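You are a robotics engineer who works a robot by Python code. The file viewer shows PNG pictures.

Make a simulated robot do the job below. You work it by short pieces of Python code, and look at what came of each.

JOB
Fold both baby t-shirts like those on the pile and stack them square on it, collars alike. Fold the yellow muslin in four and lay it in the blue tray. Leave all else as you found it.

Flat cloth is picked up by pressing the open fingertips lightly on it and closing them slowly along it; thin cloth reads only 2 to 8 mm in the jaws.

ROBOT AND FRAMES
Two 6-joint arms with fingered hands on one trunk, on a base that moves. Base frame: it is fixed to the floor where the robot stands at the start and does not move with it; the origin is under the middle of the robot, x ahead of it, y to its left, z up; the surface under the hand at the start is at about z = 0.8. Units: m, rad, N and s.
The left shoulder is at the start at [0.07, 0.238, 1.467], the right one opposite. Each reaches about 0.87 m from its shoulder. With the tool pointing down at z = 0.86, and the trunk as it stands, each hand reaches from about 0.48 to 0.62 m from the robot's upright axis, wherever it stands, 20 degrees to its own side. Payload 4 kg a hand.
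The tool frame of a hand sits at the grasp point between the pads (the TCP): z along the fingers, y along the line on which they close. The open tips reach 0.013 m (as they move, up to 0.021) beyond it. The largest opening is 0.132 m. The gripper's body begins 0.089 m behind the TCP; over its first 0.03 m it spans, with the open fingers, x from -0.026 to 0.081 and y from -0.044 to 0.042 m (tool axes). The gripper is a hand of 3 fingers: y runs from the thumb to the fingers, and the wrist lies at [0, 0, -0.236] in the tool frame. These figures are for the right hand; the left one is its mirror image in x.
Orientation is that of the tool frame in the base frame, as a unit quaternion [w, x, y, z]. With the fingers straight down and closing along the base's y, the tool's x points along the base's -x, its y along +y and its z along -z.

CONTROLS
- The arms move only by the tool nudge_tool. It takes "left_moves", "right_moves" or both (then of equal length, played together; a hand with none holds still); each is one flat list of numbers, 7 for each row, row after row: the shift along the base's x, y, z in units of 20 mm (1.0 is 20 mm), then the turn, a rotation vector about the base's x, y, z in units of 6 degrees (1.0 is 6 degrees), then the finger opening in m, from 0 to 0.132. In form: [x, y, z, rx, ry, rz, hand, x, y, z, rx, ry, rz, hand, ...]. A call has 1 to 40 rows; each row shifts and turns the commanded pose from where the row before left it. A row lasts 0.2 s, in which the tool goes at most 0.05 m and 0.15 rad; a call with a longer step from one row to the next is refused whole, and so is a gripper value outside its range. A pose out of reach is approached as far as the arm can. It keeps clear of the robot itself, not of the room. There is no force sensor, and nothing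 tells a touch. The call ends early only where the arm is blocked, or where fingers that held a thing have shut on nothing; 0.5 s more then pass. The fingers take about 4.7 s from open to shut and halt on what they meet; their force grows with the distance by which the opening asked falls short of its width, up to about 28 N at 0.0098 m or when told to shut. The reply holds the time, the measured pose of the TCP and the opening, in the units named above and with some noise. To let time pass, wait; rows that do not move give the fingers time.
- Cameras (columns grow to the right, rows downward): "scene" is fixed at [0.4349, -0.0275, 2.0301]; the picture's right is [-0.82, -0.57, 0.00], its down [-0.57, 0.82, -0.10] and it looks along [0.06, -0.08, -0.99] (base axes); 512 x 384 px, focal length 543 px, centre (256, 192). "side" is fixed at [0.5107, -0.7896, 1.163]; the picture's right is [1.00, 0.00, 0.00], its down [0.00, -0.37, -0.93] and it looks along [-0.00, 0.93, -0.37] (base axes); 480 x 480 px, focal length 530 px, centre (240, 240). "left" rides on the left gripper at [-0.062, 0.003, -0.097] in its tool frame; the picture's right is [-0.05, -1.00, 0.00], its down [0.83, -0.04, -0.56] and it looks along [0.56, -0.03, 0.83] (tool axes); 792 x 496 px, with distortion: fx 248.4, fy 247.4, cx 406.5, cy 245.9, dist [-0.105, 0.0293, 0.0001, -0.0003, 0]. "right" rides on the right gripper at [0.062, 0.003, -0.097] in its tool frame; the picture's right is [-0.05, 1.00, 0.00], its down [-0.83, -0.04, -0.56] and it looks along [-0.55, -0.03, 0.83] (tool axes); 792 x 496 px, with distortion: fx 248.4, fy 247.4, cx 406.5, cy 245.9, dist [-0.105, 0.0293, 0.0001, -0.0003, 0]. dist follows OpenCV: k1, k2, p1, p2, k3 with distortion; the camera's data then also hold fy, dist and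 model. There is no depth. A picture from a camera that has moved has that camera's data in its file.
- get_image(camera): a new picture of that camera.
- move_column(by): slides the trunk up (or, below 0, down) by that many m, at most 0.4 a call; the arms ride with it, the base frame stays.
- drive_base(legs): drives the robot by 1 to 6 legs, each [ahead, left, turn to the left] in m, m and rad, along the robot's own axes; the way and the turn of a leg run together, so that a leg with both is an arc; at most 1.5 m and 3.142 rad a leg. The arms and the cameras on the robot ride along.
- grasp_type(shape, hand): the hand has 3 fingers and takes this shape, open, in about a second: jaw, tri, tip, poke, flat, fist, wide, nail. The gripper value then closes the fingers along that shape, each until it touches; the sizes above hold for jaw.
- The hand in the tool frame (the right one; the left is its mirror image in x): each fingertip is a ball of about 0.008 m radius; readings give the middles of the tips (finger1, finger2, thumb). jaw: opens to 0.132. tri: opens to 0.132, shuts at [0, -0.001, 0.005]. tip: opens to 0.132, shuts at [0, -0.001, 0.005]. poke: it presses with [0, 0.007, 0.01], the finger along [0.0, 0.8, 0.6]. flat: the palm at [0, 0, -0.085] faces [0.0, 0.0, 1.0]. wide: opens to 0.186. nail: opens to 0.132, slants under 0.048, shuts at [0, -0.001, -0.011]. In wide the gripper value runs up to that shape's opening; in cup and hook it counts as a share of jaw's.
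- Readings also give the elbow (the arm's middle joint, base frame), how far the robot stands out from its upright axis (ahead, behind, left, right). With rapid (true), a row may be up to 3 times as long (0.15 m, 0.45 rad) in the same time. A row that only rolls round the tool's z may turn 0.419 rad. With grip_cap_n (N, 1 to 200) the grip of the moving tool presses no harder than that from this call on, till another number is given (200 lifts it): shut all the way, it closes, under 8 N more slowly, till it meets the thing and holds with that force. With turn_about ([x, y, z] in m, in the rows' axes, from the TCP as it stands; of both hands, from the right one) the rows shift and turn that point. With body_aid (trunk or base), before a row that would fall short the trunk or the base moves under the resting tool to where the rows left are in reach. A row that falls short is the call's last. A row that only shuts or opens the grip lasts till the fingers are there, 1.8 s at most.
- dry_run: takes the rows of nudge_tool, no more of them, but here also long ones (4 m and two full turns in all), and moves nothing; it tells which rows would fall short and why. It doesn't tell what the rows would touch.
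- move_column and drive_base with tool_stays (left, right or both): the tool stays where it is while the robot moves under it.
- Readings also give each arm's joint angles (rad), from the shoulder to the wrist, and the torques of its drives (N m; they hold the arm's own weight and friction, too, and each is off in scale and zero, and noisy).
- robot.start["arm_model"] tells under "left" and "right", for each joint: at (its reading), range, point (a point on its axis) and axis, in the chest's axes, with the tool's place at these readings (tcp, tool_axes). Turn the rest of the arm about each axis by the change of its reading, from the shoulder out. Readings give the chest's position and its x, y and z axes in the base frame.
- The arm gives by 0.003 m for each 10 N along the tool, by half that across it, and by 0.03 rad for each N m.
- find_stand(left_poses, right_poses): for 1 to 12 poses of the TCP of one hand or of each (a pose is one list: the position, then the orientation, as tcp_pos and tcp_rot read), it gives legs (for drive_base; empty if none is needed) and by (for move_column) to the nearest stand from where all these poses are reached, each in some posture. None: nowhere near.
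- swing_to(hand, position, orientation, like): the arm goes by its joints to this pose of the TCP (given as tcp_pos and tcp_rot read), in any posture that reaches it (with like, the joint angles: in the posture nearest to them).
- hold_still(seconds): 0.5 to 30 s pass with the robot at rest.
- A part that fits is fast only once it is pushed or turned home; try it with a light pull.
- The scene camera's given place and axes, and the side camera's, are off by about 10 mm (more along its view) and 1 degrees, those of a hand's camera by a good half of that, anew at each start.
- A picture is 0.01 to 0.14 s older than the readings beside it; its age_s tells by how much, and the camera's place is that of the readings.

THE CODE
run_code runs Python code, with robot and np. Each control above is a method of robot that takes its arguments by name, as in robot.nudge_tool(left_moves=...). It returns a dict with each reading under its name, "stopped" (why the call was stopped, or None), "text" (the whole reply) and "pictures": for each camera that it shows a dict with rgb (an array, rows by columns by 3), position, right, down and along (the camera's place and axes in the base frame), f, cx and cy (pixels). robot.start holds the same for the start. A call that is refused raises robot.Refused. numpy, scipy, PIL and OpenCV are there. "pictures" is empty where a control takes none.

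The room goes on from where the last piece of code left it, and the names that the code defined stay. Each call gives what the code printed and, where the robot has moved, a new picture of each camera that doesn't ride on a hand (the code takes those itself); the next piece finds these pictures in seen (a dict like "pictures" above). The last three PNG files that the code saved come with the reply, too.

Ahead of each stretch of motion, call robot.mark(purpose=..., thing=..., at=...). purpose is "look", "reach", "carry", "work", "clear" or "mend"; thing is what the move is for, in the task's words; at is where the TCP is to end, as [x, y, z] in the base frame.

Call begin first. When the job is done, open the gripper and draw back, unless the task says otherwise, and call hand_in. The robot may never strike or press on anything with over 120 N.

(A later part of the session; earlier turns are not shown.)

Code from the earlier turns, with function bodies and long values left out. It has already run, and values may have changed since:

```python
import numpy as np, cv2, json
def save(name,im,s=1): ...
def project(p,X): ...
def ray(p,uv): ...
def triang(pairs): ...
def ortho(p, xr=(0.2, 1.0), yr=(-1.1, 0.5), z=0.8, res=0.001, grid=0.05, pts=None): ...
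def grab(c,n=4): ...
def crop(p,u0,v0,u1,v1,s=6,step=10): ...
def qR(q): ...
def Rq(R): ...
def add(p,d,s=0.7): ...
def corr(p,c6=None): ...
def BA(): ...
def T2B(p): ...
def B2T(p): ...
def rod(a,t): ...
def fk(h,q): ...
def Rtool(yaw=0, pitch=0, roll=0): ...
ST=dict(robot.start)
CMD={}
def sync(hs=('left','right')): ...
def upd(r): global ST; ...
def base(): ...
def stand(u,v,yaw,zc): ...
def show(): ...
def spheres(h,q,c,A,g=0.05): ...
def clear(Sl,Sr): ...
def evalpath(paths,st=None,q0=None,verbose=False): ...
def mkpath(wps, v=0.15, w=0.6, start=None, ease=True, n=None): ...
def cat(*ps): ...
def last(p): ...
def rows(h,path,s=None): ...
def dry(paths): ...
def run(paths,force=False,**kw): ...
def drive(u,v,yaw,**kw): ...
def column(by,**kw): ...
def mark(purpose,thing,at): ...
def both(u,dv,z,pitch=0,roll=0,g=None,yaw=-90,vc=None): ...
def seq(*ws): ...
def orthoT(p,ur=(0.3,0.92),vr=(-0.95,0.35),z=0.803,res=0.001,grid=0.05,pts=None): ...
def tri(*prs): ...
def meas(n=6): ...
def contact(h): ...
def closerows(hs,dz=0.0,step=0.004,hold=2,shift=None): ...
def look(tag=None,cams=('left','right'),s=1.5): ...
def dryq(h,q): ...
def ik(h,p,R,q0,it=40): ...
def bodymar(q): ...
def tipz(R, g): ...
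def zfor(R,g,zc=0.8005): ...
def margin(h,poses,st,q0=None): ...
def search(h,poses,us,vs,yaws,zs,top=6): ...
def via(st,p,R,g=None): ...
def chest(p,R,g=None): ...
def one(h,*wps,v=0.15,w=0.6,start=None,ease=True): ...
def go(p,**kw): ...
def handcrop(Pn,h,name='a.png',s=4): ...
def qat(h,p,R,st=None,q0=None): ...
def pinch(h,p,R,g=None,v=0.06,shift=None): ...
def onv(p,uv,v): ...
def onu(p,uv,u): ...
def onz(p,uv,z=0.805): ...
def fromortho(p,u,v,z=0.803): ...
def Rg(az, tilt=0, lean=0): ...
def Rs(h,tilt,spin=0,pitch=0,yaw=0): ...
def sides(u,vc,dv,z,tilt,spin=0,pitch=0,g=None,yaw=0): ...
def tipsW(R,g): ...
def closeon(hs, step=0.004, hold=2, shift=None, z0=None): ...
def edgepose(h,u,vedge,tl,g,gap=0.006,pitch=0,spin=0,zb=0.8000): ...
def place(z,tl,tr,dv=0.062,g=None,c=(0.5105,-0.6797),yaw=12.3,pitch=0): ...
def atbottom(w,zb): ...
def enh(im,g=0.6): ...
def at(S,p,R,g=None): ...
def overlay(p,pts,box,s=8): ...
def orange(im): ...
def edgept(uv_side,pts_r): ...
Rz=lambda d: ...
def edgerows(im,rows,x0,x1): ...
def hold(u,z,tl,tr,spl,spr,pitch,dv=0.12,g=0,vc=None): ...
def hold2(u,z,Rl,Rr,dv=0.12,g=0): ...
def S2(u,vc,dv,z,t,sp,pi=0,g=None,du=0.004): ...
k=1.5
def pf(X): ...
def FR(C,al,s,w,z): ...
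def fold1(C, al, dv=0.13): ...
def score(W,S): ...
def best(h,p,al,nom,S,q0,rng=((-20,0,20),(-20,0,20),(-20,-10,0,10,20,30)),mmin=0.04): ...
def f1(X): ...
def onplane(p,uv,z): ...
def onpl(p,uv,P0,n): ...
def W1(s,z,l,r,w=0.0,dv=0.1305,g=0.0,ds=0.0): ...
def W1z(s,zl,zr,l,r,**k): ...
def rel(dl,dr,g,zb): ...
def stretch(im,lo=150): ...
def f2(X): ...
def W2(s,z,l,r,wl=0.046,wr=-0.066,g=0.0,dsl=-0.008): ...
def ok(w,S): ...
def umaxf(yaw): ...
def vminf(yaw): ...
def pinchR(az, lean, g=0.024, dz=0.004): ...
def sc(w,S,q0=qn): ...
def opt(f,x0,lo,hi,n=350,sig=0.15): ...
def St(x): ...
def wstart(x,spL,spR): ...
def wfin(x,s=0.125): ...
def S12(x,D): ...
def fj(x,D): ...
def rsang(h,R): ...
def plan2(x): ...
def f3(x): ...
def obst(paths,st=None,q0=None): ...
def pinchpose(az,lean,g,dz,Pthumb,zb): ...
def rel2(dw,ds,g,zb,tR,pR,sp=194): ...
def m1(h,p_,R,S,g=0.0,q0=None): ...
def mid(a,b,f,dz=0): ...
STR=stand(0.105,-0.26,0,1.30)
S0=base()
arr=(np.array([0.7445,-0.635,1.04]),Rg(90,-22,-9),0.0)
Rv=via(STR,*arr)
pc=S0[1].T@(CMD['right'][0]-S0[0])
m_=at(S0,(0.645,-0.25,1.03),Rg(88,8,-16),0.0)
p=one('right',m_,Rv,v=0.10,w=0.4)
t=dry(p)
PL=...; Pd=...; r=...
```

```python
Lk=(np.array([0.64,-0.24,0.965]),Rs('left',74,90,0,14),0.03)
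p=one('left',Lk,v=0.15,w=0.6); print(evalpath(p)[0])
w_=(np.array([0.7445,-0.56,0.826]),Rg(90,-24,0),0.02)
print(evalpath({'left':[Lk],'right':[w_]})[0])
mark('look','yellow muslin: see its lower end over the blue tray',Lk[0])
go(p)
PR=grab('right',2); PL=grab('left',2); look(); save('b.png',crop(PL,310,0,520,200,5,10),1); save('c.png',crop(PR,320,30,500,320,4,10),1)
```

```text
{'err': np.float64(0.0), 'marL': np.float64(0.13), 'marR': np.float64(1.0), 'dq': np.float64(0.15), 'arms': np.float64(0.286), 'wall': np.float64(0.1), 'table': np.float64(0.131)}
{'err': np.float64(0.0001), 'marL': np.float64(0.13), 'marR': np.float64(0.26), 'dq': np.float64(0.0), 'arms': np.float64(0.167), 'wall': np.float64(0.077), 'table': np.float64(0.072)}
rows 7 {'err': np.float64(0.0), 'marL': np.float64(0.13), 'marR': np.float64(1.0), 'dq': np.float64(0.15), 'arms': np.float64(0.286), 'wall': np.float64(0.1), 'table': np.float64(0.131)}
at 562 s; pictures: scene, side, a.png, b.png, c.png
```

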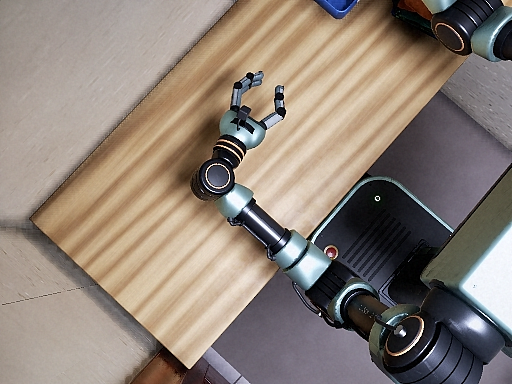

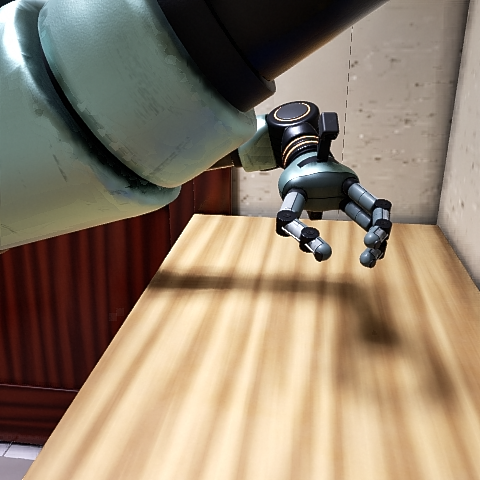

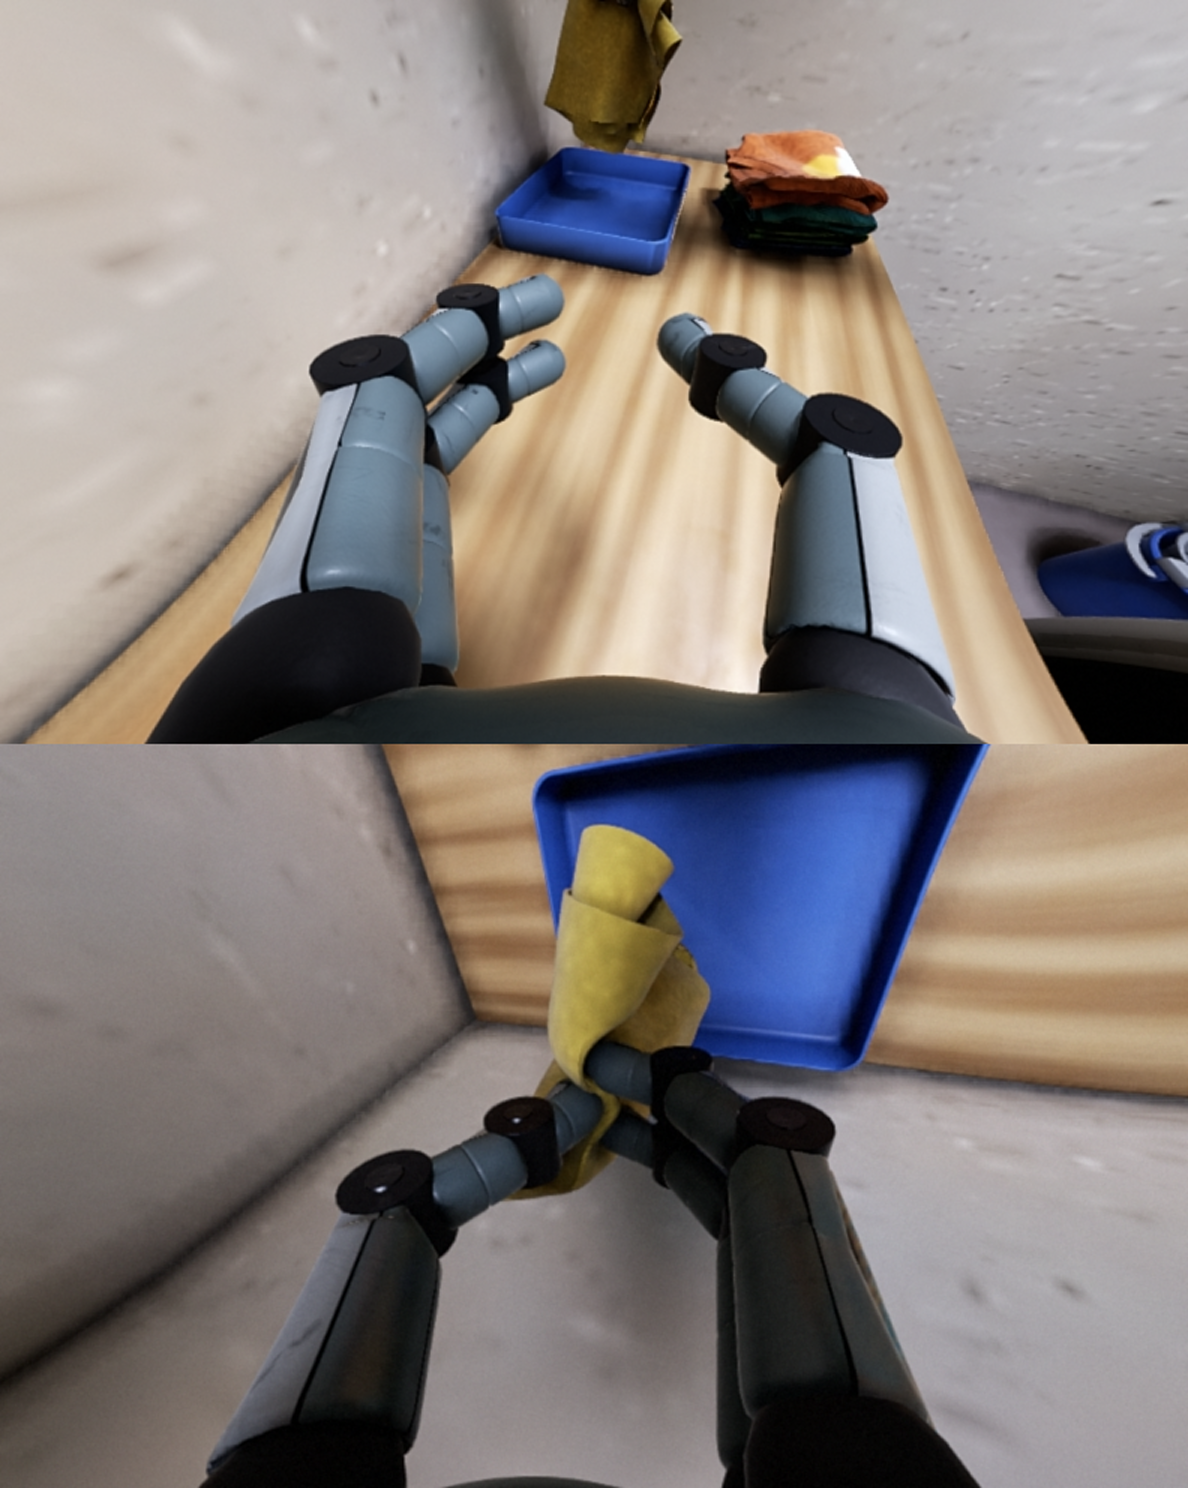

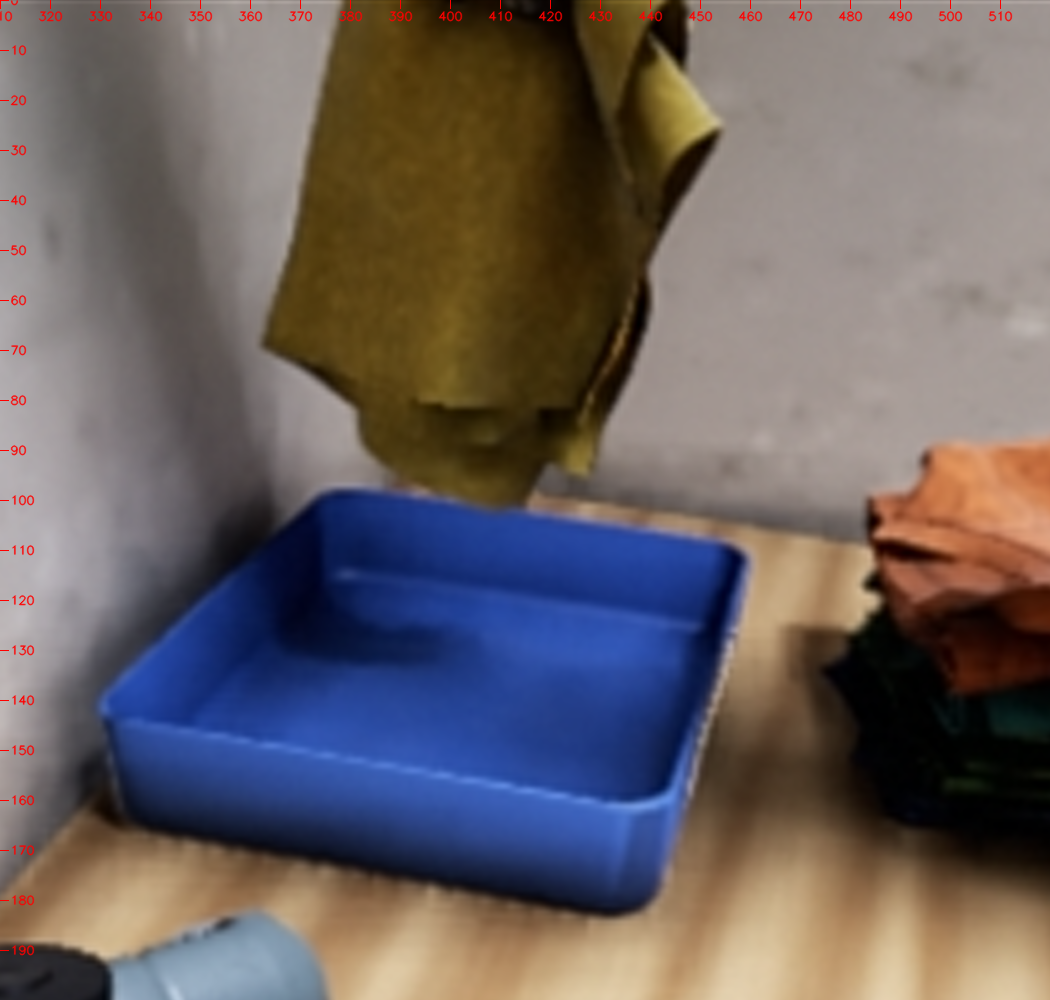

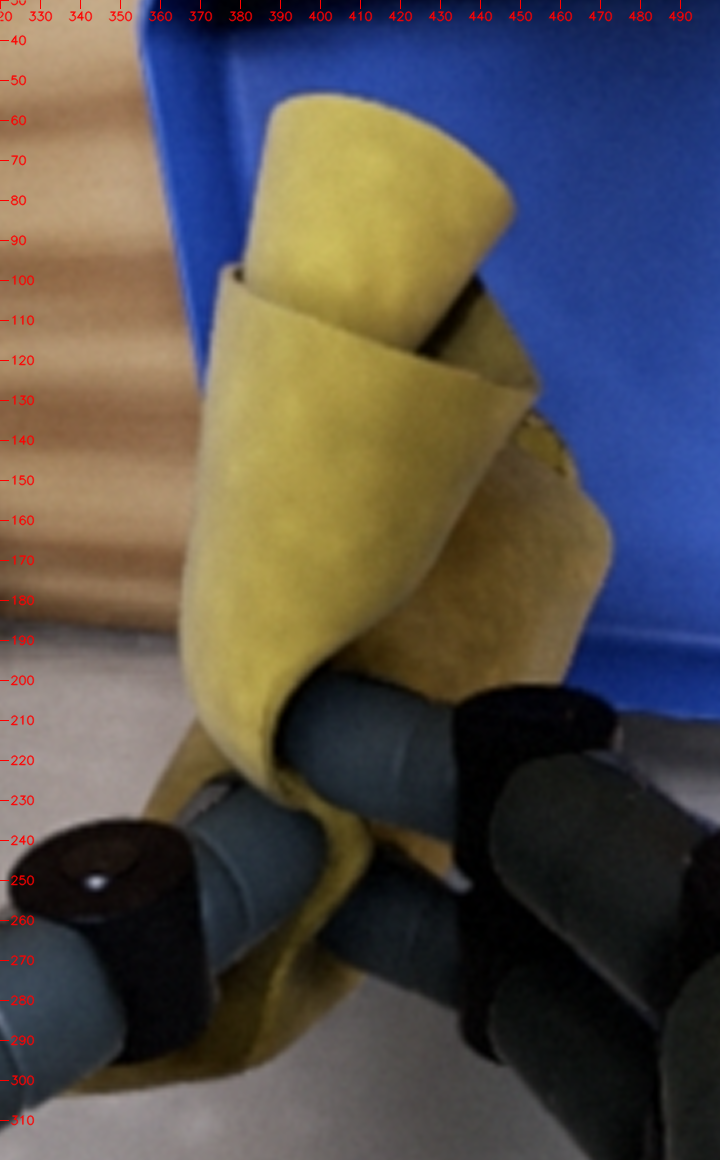

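```python
for uv in [(362.5,69),(394,80),(420,82),(428,95),(382,88),(400,100),(412,102),(454,26)]:
    print(uv,[onv(PL,uv,v).tolist() for v in (-0.62,-0.65,-0.68)])
print(tri((PL,(454,26)),(PR,(440,72))),tri((PL,(454,26)),(PR,(410,54))))
save('a.png',enh(crop(PL,340,0,470,120,8,10),0.6),1); save('b.png',enh(crop(PR,320,100,500,320,5,10),0.7),1)
```

```text
(362.5, 69) [[0.8186, -0.62, 0.9357], [0.8314, -0.65, 0.9283], [0.8442, -0.68, 0.9209]]
(394, 80) [[0.7622, -0.62, 0.924], [0.7713, -0.65, 0.9159], [0.7804, -0.68, 0.9077]]
(420, 82) [[0.717, -0.62, 0.926], [0.7231, -0.65, 0.918], [0.7293, -0.68, 0.9099]]
(428, 95) [[0.7014, -0.62, 0.9074], [0.7065, -0.65, 0.8981], [0.7116, -0.68, 0.8888]]
(382, 88) [[0.784, -0.62, 0.9089], [0.7946, -0.65, 0.8997], [0.8051, -0.68, 0.8905]]
(400, 100) [[0.7507, -0.62, 0.8926], [0.7591, -0.65, 0.8824], [0.7674, -0.68, 0.8721]]
(412, 102) [[0.7287, -0.62, 0.8921], [0.7356, -0.65, 0.8818], [0.7425, -0.68, 0.8715]]
(454, 26) [[0.6736, -0.62, 1.0057], [0.6769, -0.65, 1.0029], [0.6801, -0.68, 1.0001]]
(array([ 0.6771, -0.6174,  1.0062]), array([0.0037, 0.0037])) (array([ 0.6742, -0.6292,  1.0049]), array([0.0004, 0.0004]))
at 562 s; pictures: a.png, b.png
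```

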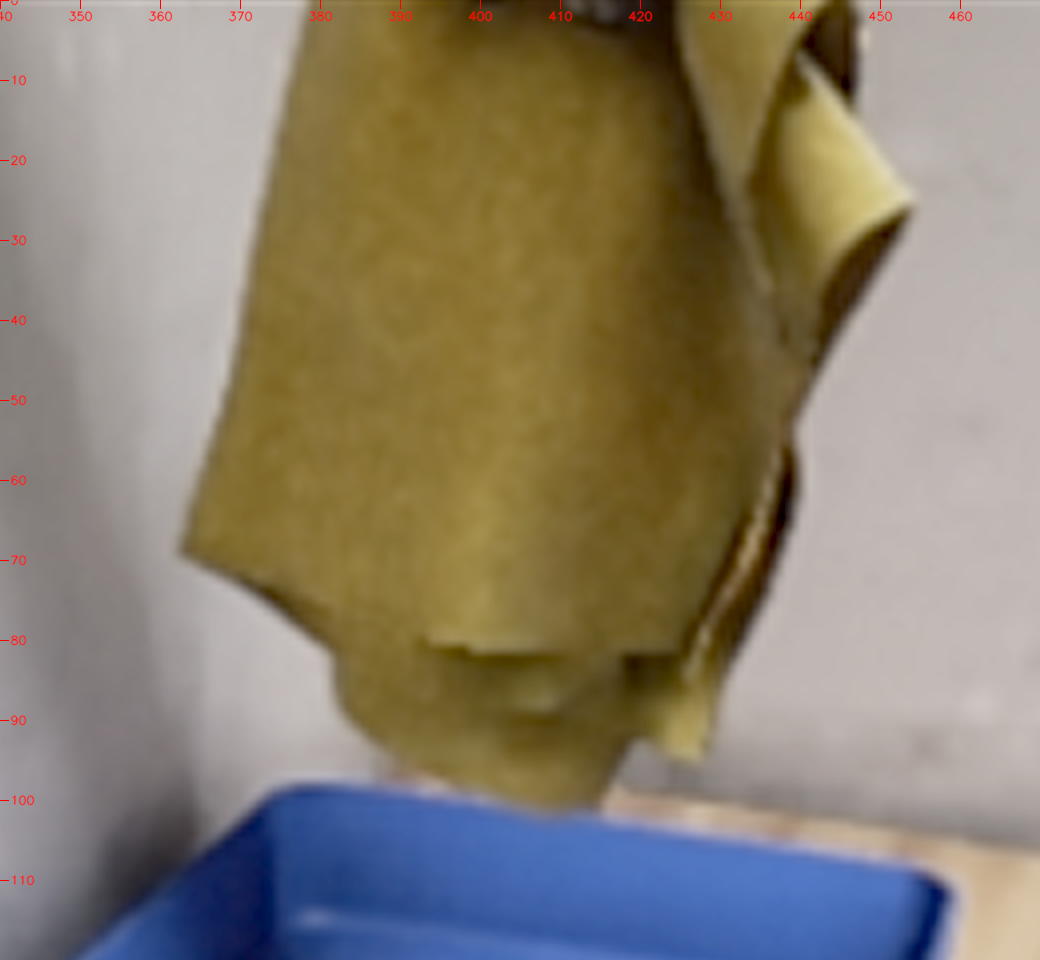

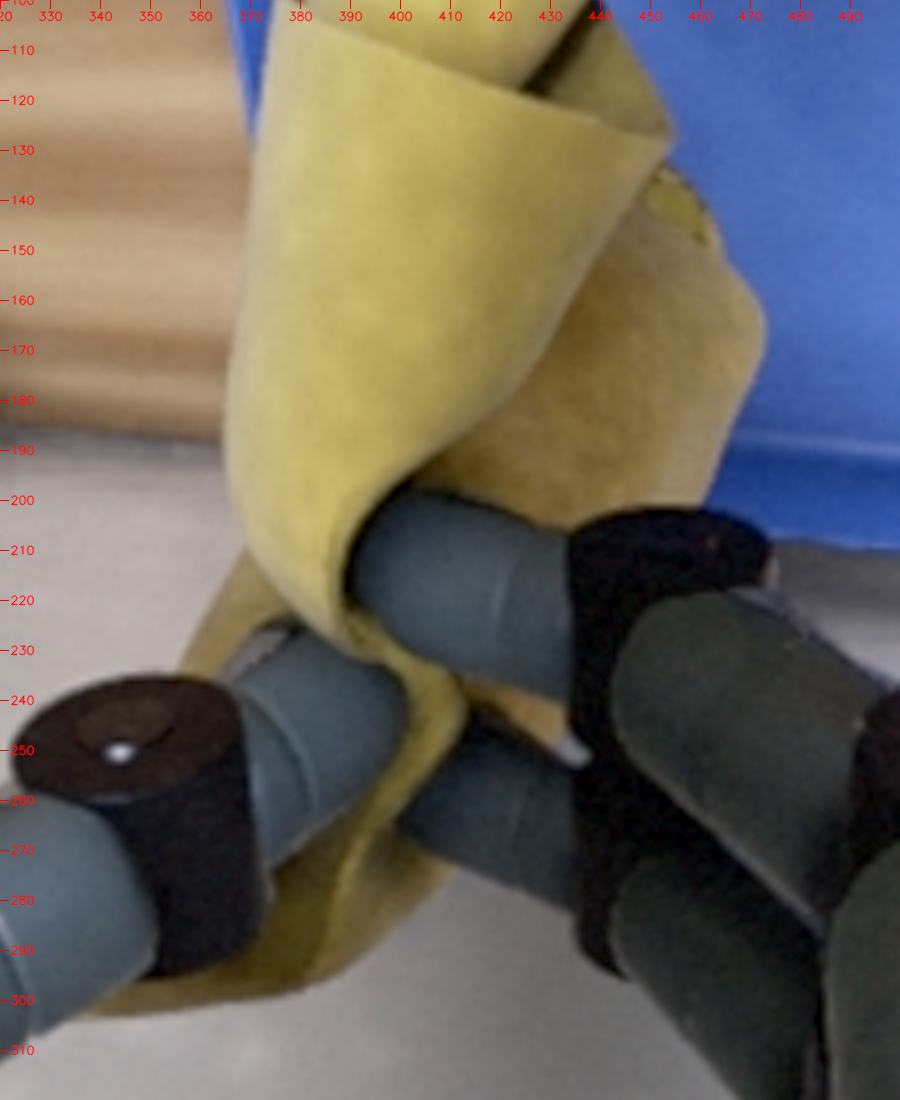

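```python
p=one('right',((0.744,-0.585,1.025),Rg(90,-24,-7),0.0),((0.746,-0.548,0.998),Rg(90,-25,-2),0.0),((0.747,-0.54,0.975),Rg(90,-25,2),0.0),v=0.07,w=0.3)
print(evalpath(p)[0],obst(p))
mark('carry','folded yellow muslin into the blue tray',(0.747,-0.68,0.828))
go(p); upd(robot.hold_still(seconds=0.6))
PR=grab('right',2); PL=grab('left',2); Ps=grab('scene',2)
save('a.png',enh(crop(PL,310,0,490,190,6,10),0.6),1); save('b.png',enh(crop(PR,240,0,600,330,3,20),0.7),1)
```

```text
{'err': np.float64(0.0), 'marL': np.float64(1.0), 'marR': np.float64(0.05), 'dq': np.float64(0.08), 'arms': np.float64(0.207), 'wall': np.float64(0.067), 'table': np.float64(0.131)} {'pile': 0.167, 'tray': 0.11}
rows 10 {'err': np.float64(0.0), 'marL': np.float64(1.0), 'marR': np.float64(0.05), 'dq': np.float64(0.08), 'arms': np.float64(0.207), 'wall': np.float64(0.067), 'table': np.float64(0.131)}
at 565 s; pictures: scene, side, a.png, b.png
```

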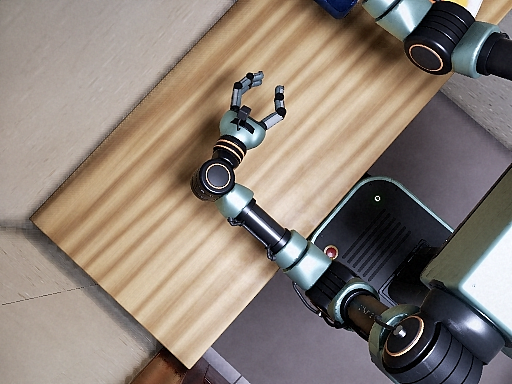

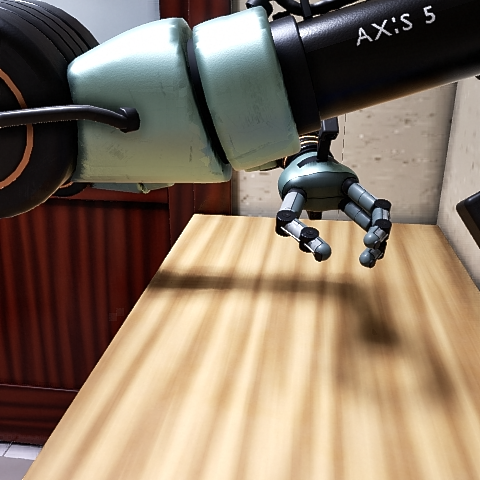

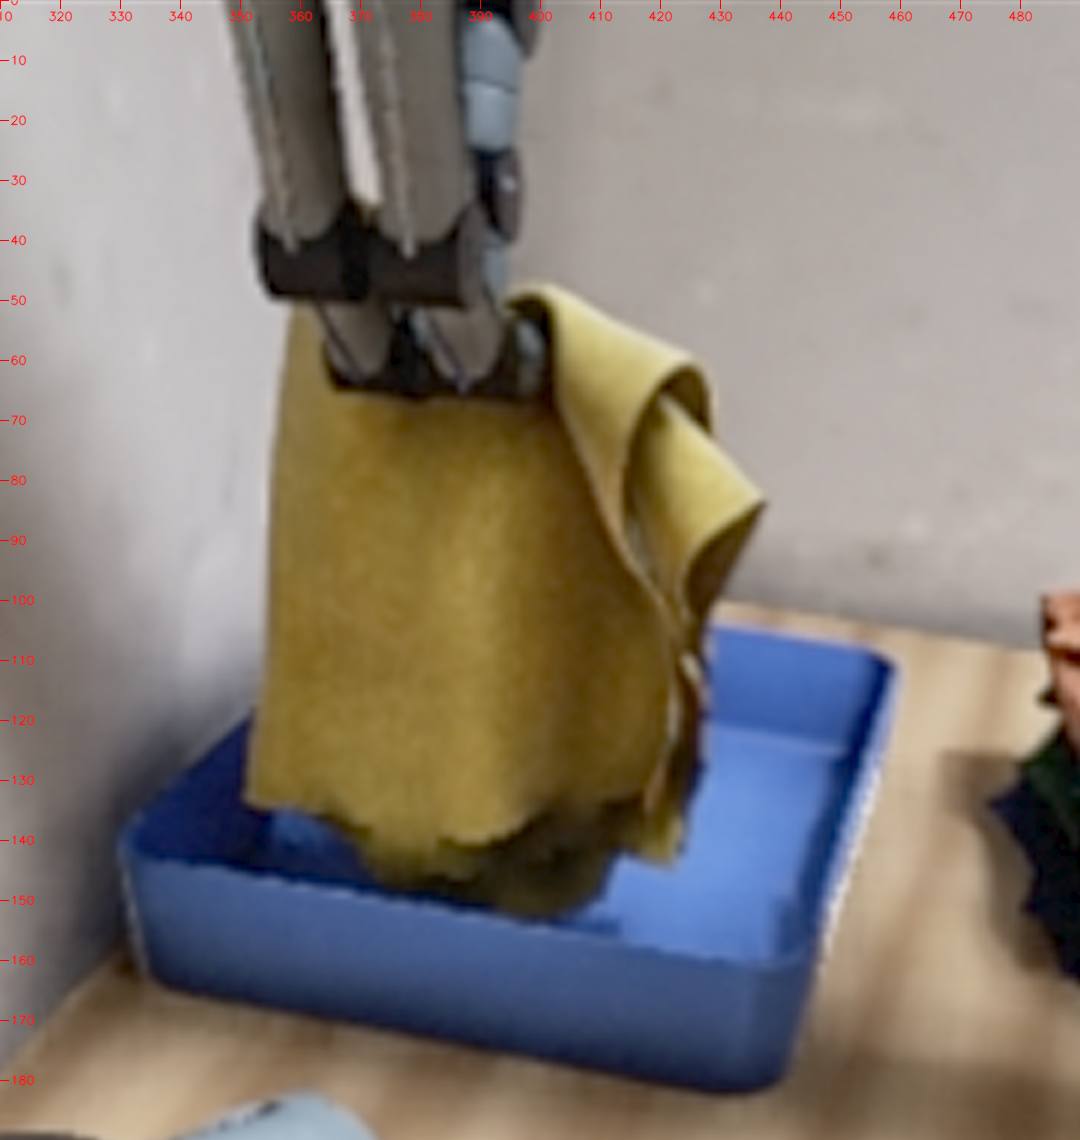

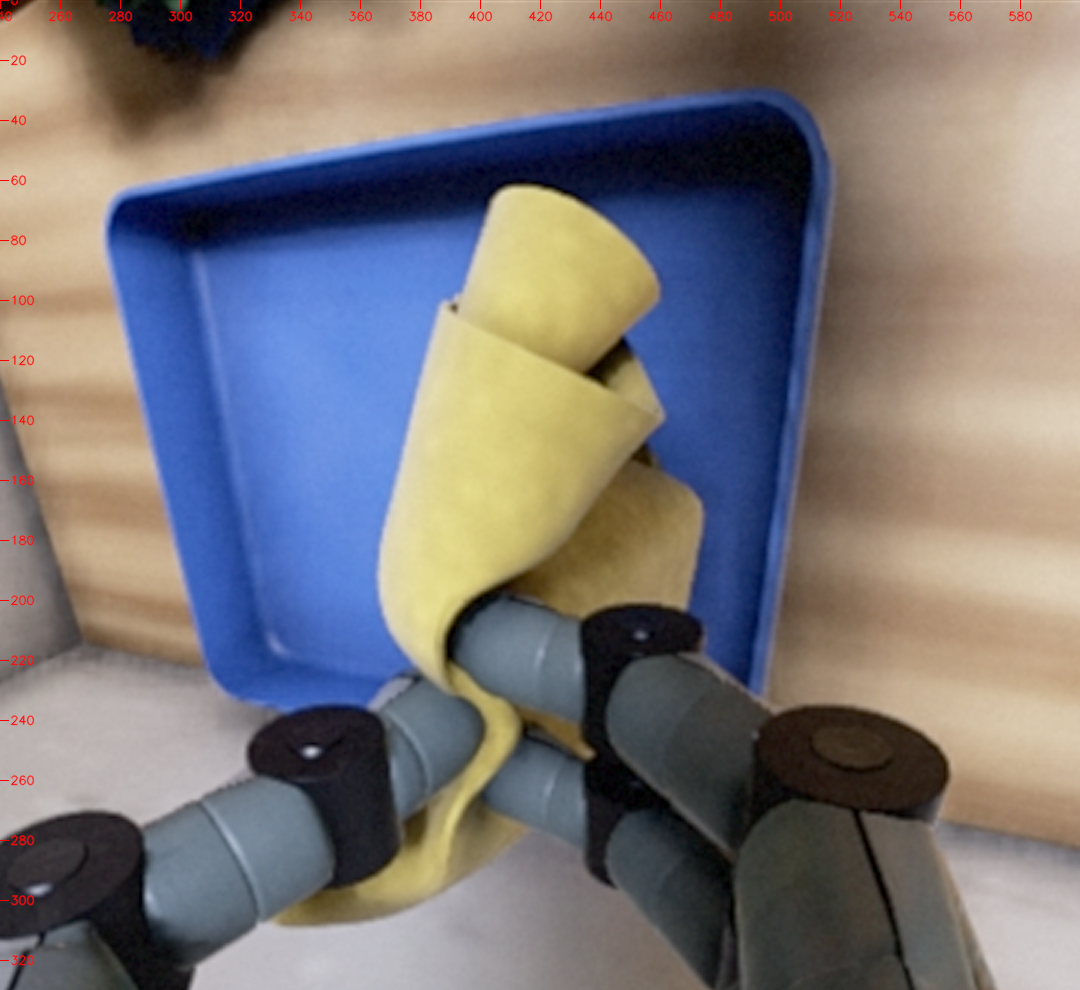

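```python
show()
look()
```

```text
t 565.4 chest [ 0.105 -0.261  1.301] yaw 0.4 travel [-0.747, 0.193] out [0.69, 0.25, 0.29, 0.32]
left [ 0.6398 -0.2406  0.9654] err [-0.2 -0.6  0.4] rot err 0.002 w 0.0279 tips [[-0.0122, 0.0228, 0.0045], [0.0121, 0.0227, 0.0062], [0.0002, -0.0238, 0.0042]] 
   q [0.216, -0.002, 0.0, 1.571, 1.243, -1.407, 0.271] tau [9.9, -0.74, 0.06, 4.76, 1.06, 0.17, 0.0]
right [ 0.7469 -0.5398  0.9751] err [-0.1  0.2  0.1] rot err 0.001 w 0.0063 tips [[0.0117, 0.0074, 0.0038], [-0.0123, 0.0081, 0.0036], [0.0004, -0.0038, 0.0008]] 
   q [0.902, -0.103, 0.0, 0.965, -0.525, -1.899, -1.653] tau [18.05, -1.3, -0.24, 6.07, -0.44, -0.02, 0.05]
at 565 s; pictures: a.png
```

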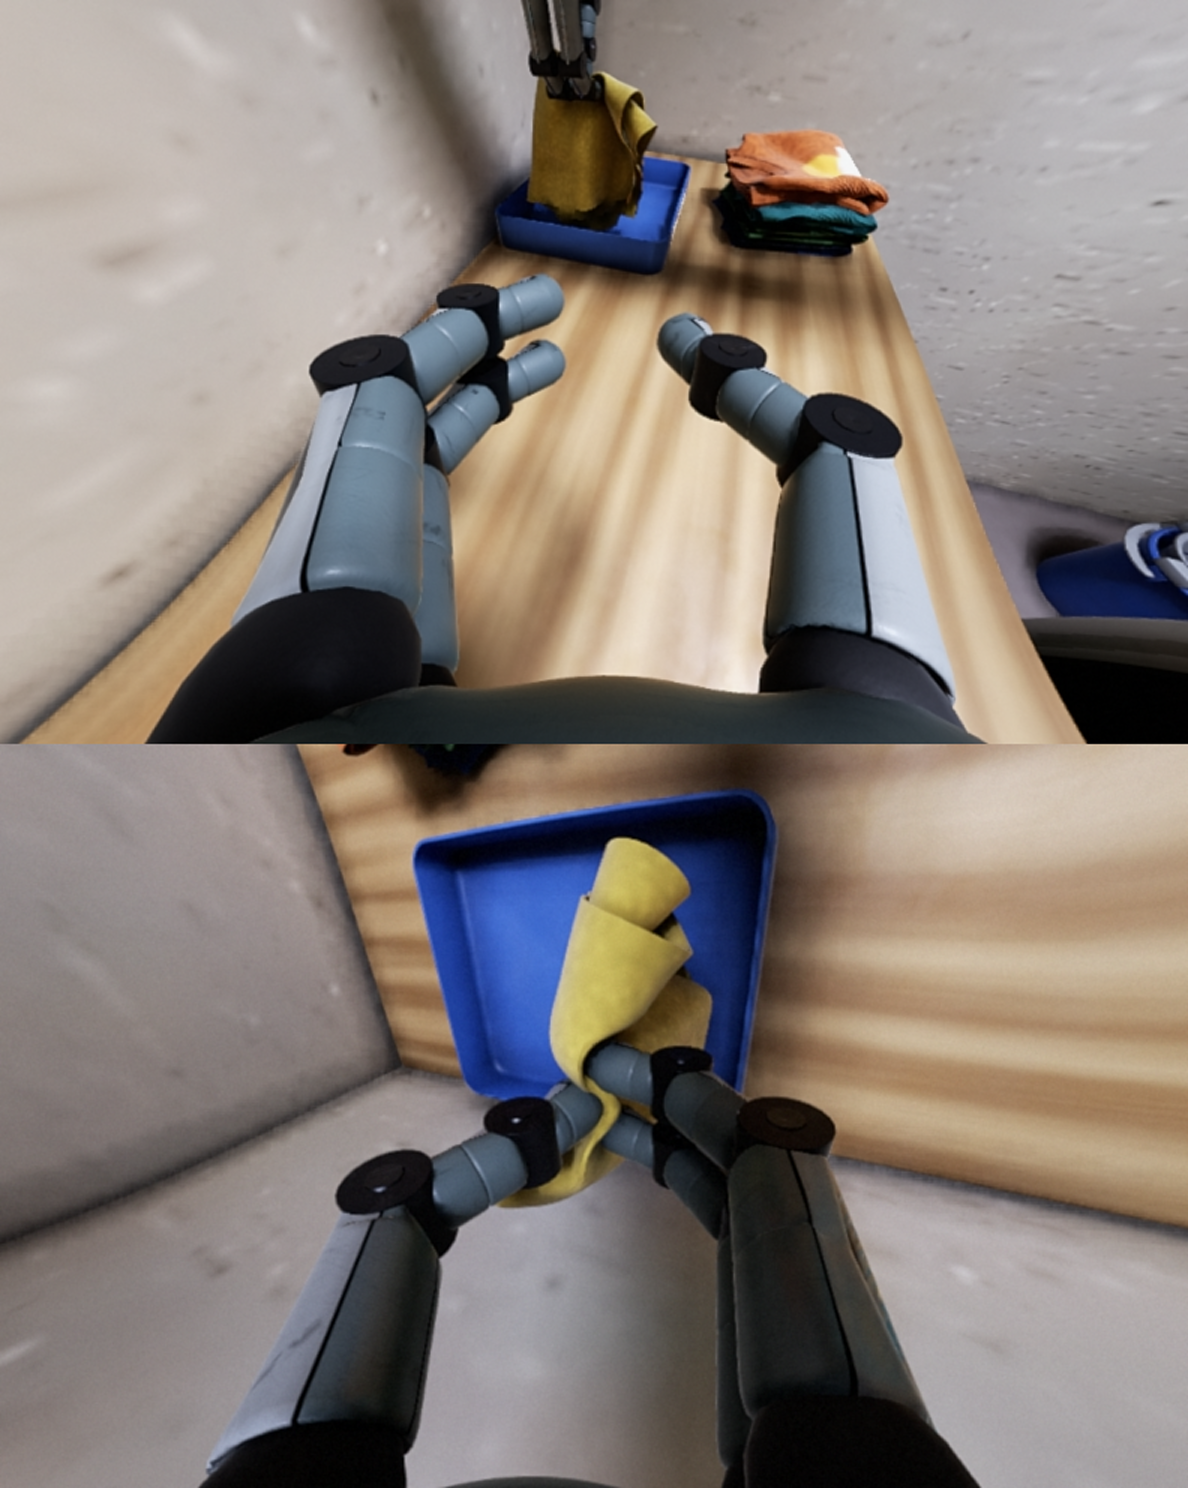

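```python
def two():
    pl=grab('left',4); pr=grab('right',3)
    a=crop(enh(pl['rgb'],0.7),310,20,490,200,5,20); b=crop(enh(pr['rgb'],0.8),240,0,600,330,2.727,40)
    h=min(a.shape[0],b.shape[0]); save('a.png',np.hstack([a[:h],b[:h]]),1); return pl,pr
pl,pr=two()
S0=base()
for v_,z_ in ((-0.58,0.95),(-0.62,0.90),(-0.66,0.85),(-0.685,0.828),(-0.70,0.828)):
    print(v_,z_,[(t,m1('right',(0.747,v_,z_),Rg(90,t,2),S0,0.0,{h:np.array(ST[h+'_joint angles']) for h in('left','right')})[:2]) for t in (-15,-25,-35,-45)])
```

```text
-0.58 0.95 [(-15, (0.16, 0.066)), (-25, (0.19, 0.067)), (-35, (0.22, 0.069)), (-45, (0.17, 0.07))]
-0.62 0.9 [(-15, (0.32, 0.066)), (-25, (0.34, 0.067)), (-35, (0.29, 0.069)), (-45, (0.23, 0.068))]
-0.66 0.85 [(-15, (0.15, 0.066)), (-25, (0.15, 0.068)), (-35, (0.03, 0.068)), (-45, (-0.12, 0.073))]
-0.685 0.828 [(-15, (-0.31, 0.071)), (-25, (-0.25, 0.072)), (-35, (-0.08, 0.077)), (-45, (-0.09, 0.087))]
-0.7 0.828 [(-15, (-0.36, 0.074)), (-25, (-0.34, 0.075)), (-35, (-0.02, 0.08)), (-45, (-0.1, 0.088))]
at 565 s; pictures: a.png
```

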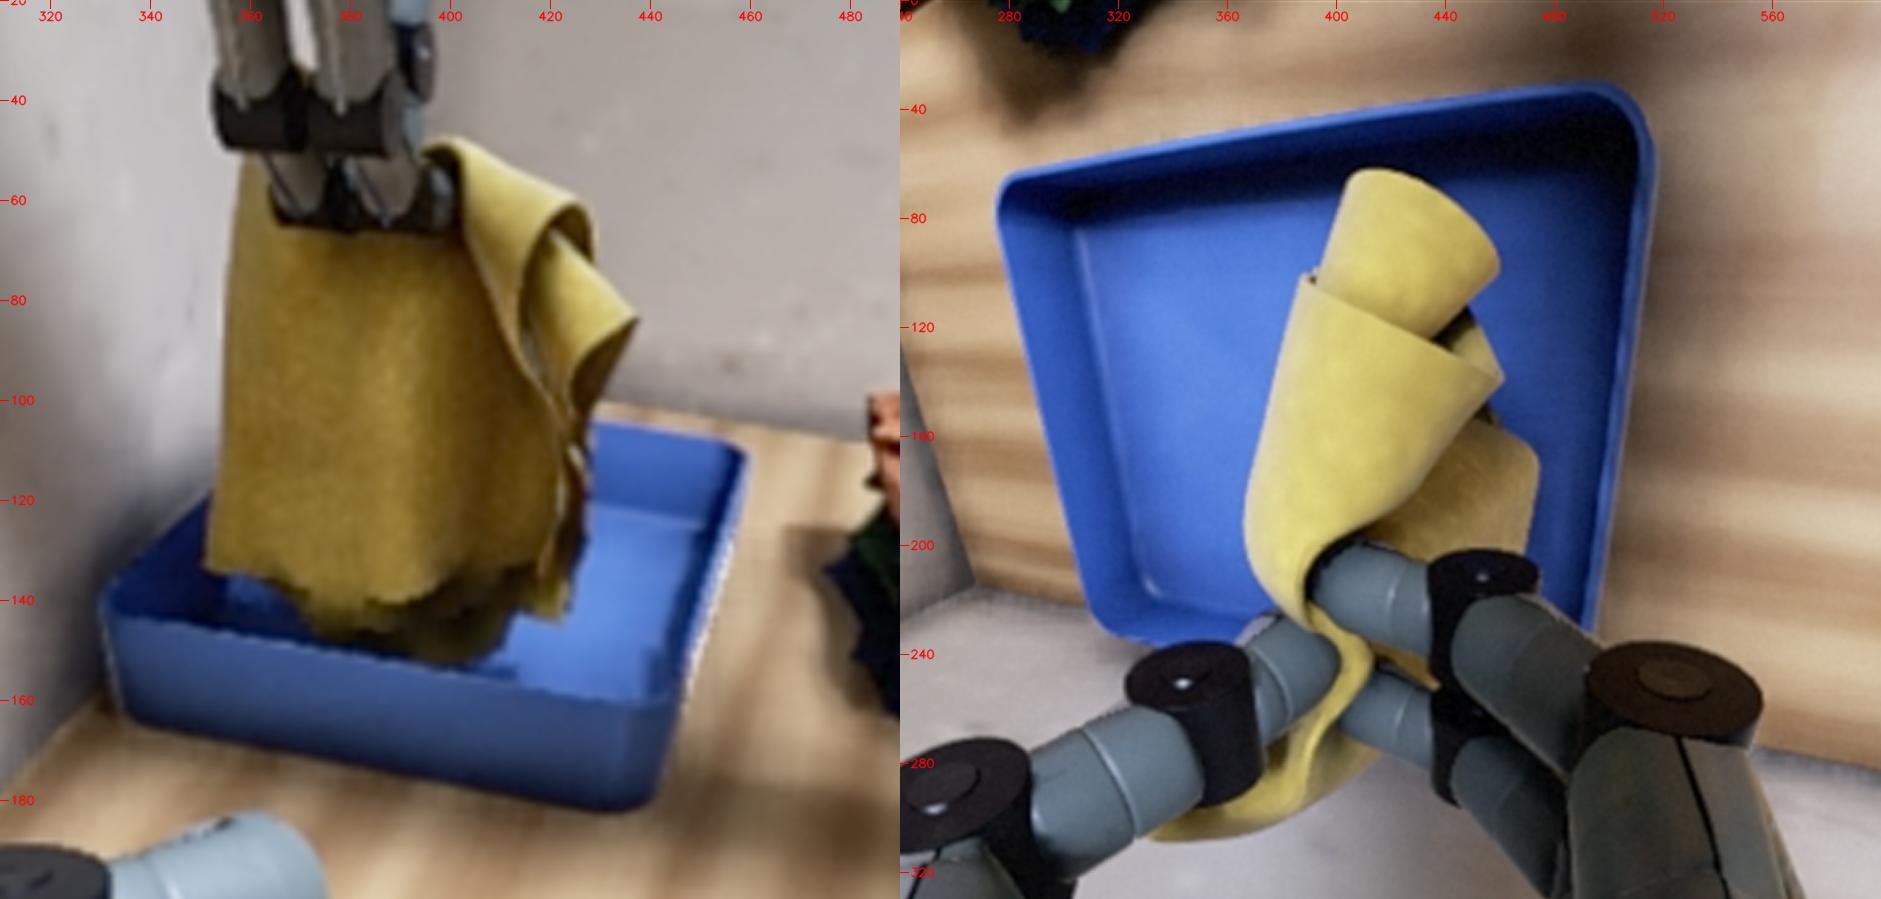

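```python
mark('carry','yellow muslin',(0.747,-0.68,0.828))
p=one('right',((0.747,-0.550,0.960),Rg(90,-25,2),None),((0.747,-0.585,0.945),Rg(90,-25,2),None),v=0.06)
print(evalpath(p)[0],obst(p)); go(p); show(); pl,pr=two()
```

```text
{'err': np.float64(0.0001), 'marL': np.float64(1.0), 'marR': np.float64(0.13), 'dq': np.float64(0.02), 'arms': np.float64(0.206), 'wall': np.float64(0.067), 'table': np.float64(0.132)} {'pile': 0.153, 'tray': 0.096}
rows 6 {'err': np.float64(0.0001), 'marL': np.float64(1.0), 'marR': np.float64(0.13), 'dq': np.float64(0.02), 'arms': np.float64(0.206), 'wall': np.float64(0.067), 'table': np.float64(0.132)}
t 567.7 chest [ 0.105 -0.261  1.301] yaw 0.4 travel [-0.747, 0.193] out [0.69, 0.25, 0.29, 0.36]
left [ 0.6397 -0.2408  0.9654] err [-0.3 -0.8  0.4] rot err 0.002 w 0.0279 tips [[-0.0122, 0.0228, 0.0045], [0.0121, 0.0227, 0.0062], [0.0002, -0.0238, 0.0042]] 
   q [0.216, -0.002, 0.0, 1.571, 1.243, -1.407, 0.271] tau [9.48, -0.86, 0.08, 4.51, 1.02, 0.15, 0.01]
right [ 0.7463 -0.5849  0.9454] err [-0.7  0.1  0.4] rot err 0.001 w 0.0063 tips [[0.0117, 0.0074, 0.0038], [-0.0123, 0.0081, 0.0036], [0.0004, -0.0038, 0.0008]] 
   q [0.869, -0.017, 0.0, 0.939, -0.463, -1.82, -1.67] tau [17.48, -0.68, -0.44, 5.87, -0.53, 0.08, 0.1]
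at 568 s; pictures: scene, side, a.png
```

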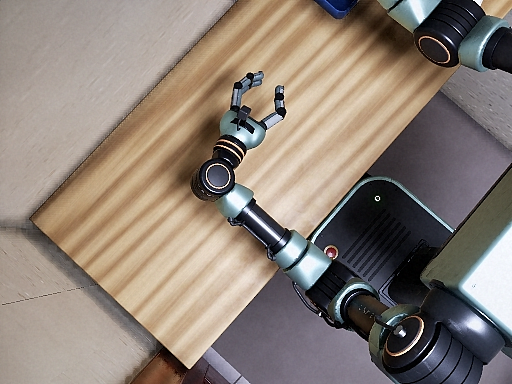

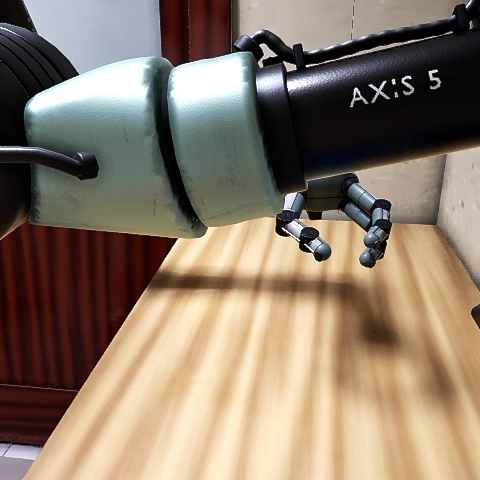

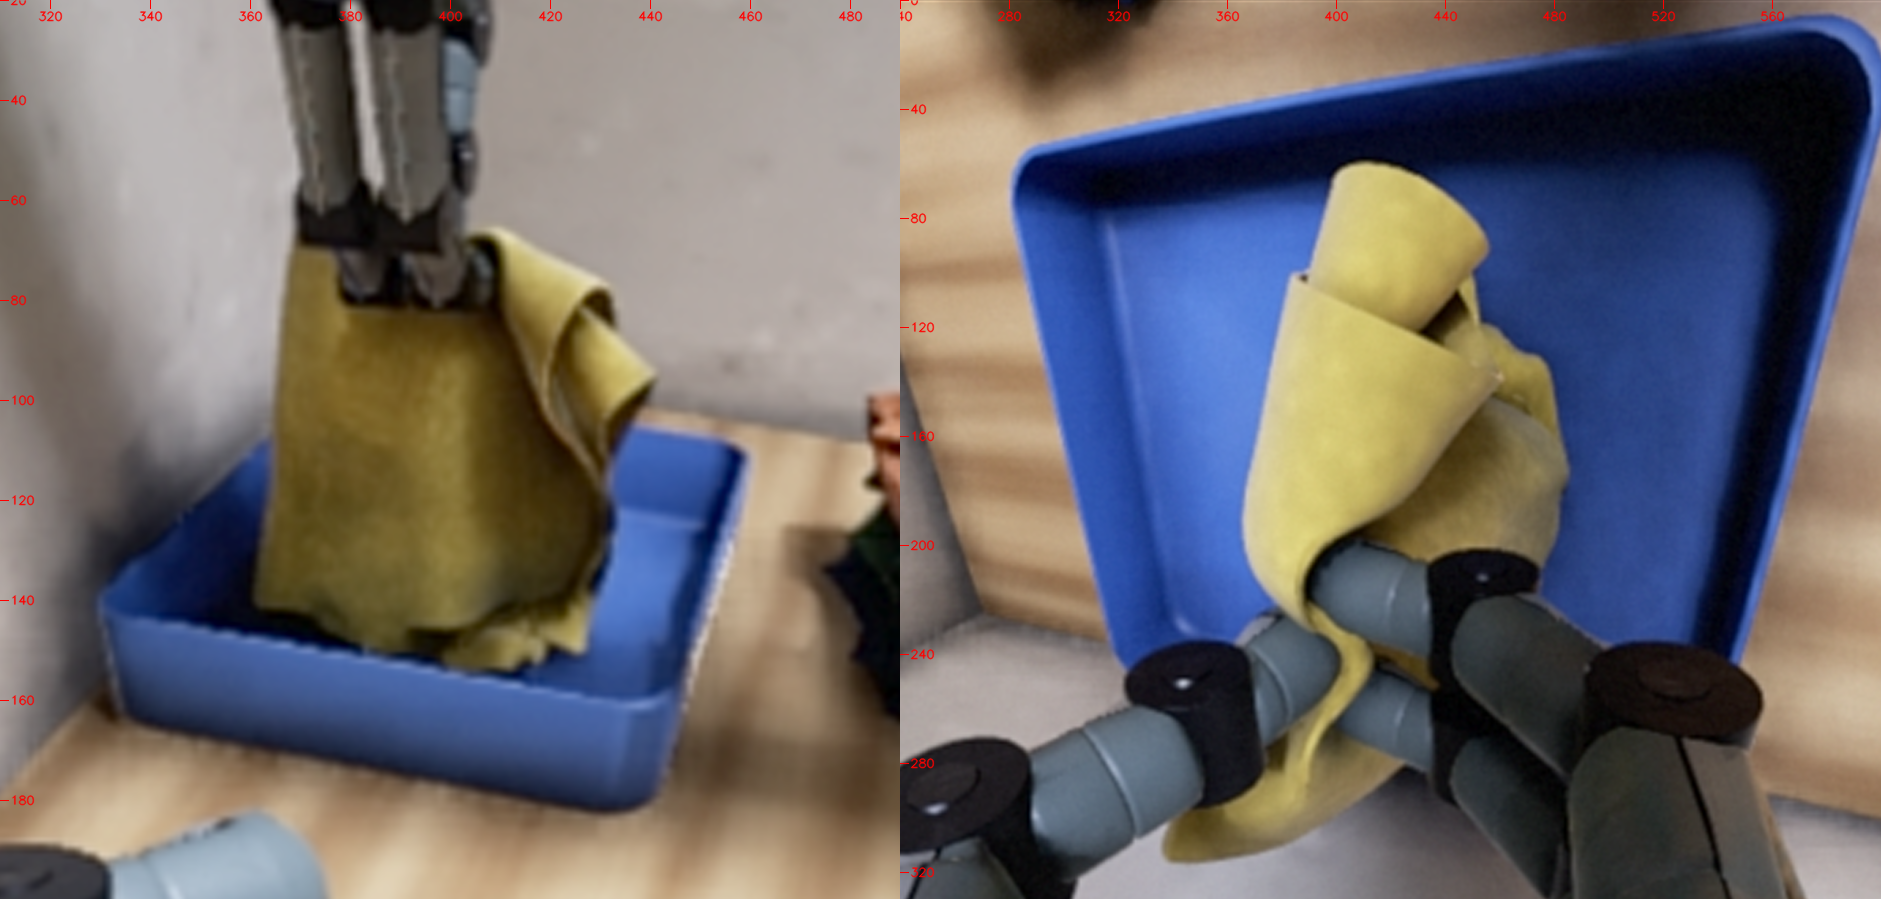

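```python
for uv in ((426,150),(417,153),(412,154),(399,152)):
    print('L',uv,np.round(onz(pl,uv,0.806),3))
for uv in ((475,131),(458,120),(480,158),(484,172)):
    print('R',uv,np.round(onz(pr,uv,0.806),3),np.round(onz(pr,uv,0.825),3))
for uv in ((361,141),(390,150),(420,141)):
    print('L top',uv,np.round(onv(pl,uv,-0.585),3))
save('b.png',crop(enh(pl['rgb'],0.55),350,110,450,170,14,10),1)
```

```text
L (426, 150) [ 0.694 -0.617  0.806]
L (417, 153) [ 0.708 -0.599  0.806]
L (412, 154) [ 0.716 -0.592  0.806]
L (399, 152) [ 0.742 -0.591  0.806]
R (475, 131) [ 0.714 -0.58   0.806] [ 0.712 -0.576  0.825]
R (458, 120) [ 0.706 -0.594  0.806] [ 0.704 -0.59   0.825]
R (480, 158) [ 0.736 -0.574  0.806] [ 0.732 -0.57   0.825]
R (484, 172) [ 0.748 -0.569  0.806] [ 0.743 -0.566  0.825]
L top (361, 141) [ 0.816 -0.585  0.819]
L top (390, 150) [ 0.758 -0.585  0.81 ]
L top (420, 141) [ 0.702 -0.585  0.838]
at 568 s; pictures: b.png
```

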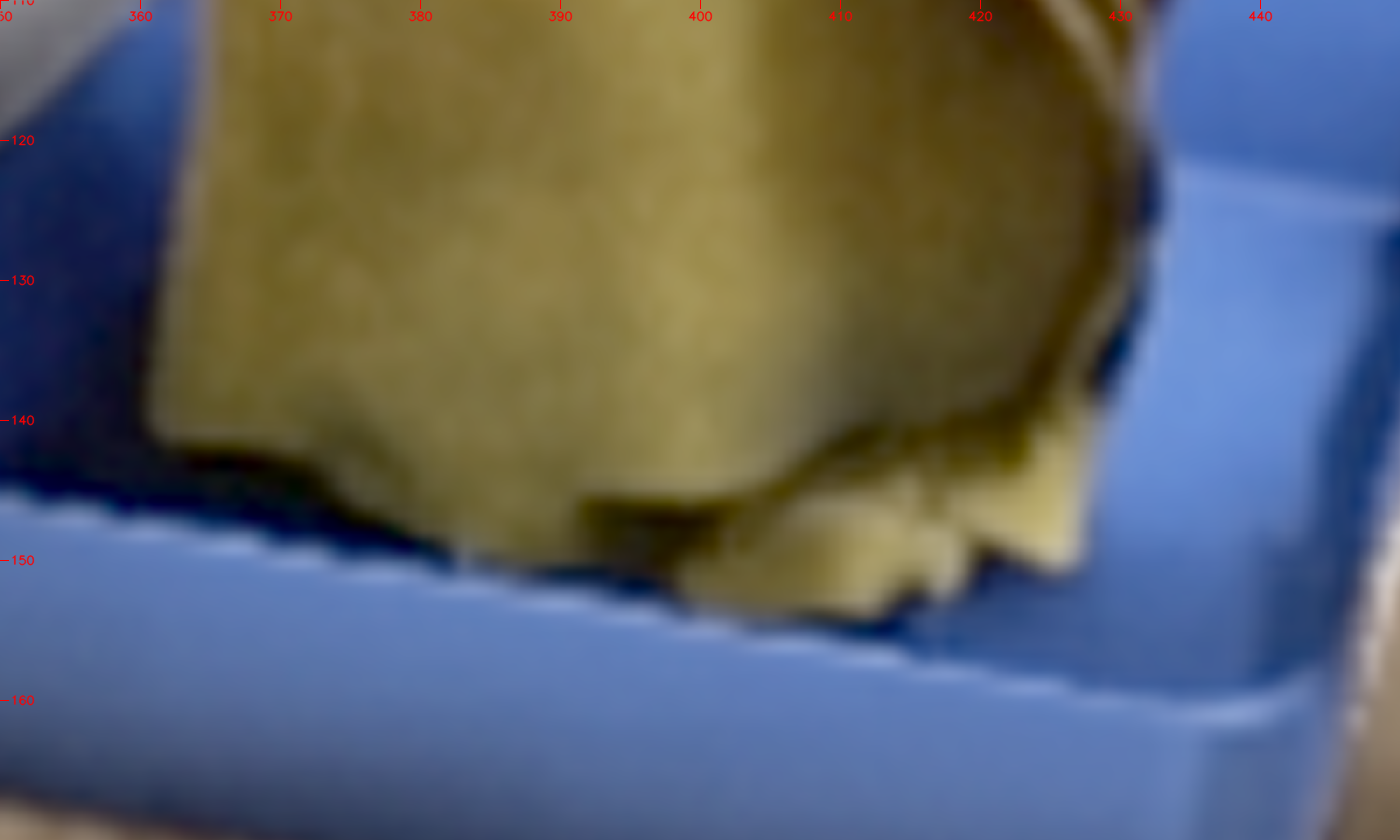

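```python
p=one('right',((0.747,-0.580,0.933),Rg(90,-25,2),None),((0.747,-0.555,0.920),Rg(90,-25,2),None),v=0.04)
print(evalpath(p)[0],obst(p)); go(p); pl,pr=two()
```

```text
{'err': np.float64(0.0001), 'marL': np.float64(1.0), 'marR': np.float64(0.21), 'dq': np.float64(0.01), 'arms': np.float64(0.202), 'wall': np.float64(0.067), 'table': np.float64(0.132)} {'pile': 0.151, 'tray': 0.064}
rows 7 {'err': np.float64(0.0001), 'marL': np.float64(1.0), 'marR': np.float64(0.21), 'dq': np.float64(0.01), 'arms': np.float64(0.202), 'wall': np.float64(0.067), 'table': np.float64(0.132)}
at 570 s; pictures: scene, side, a.png
```

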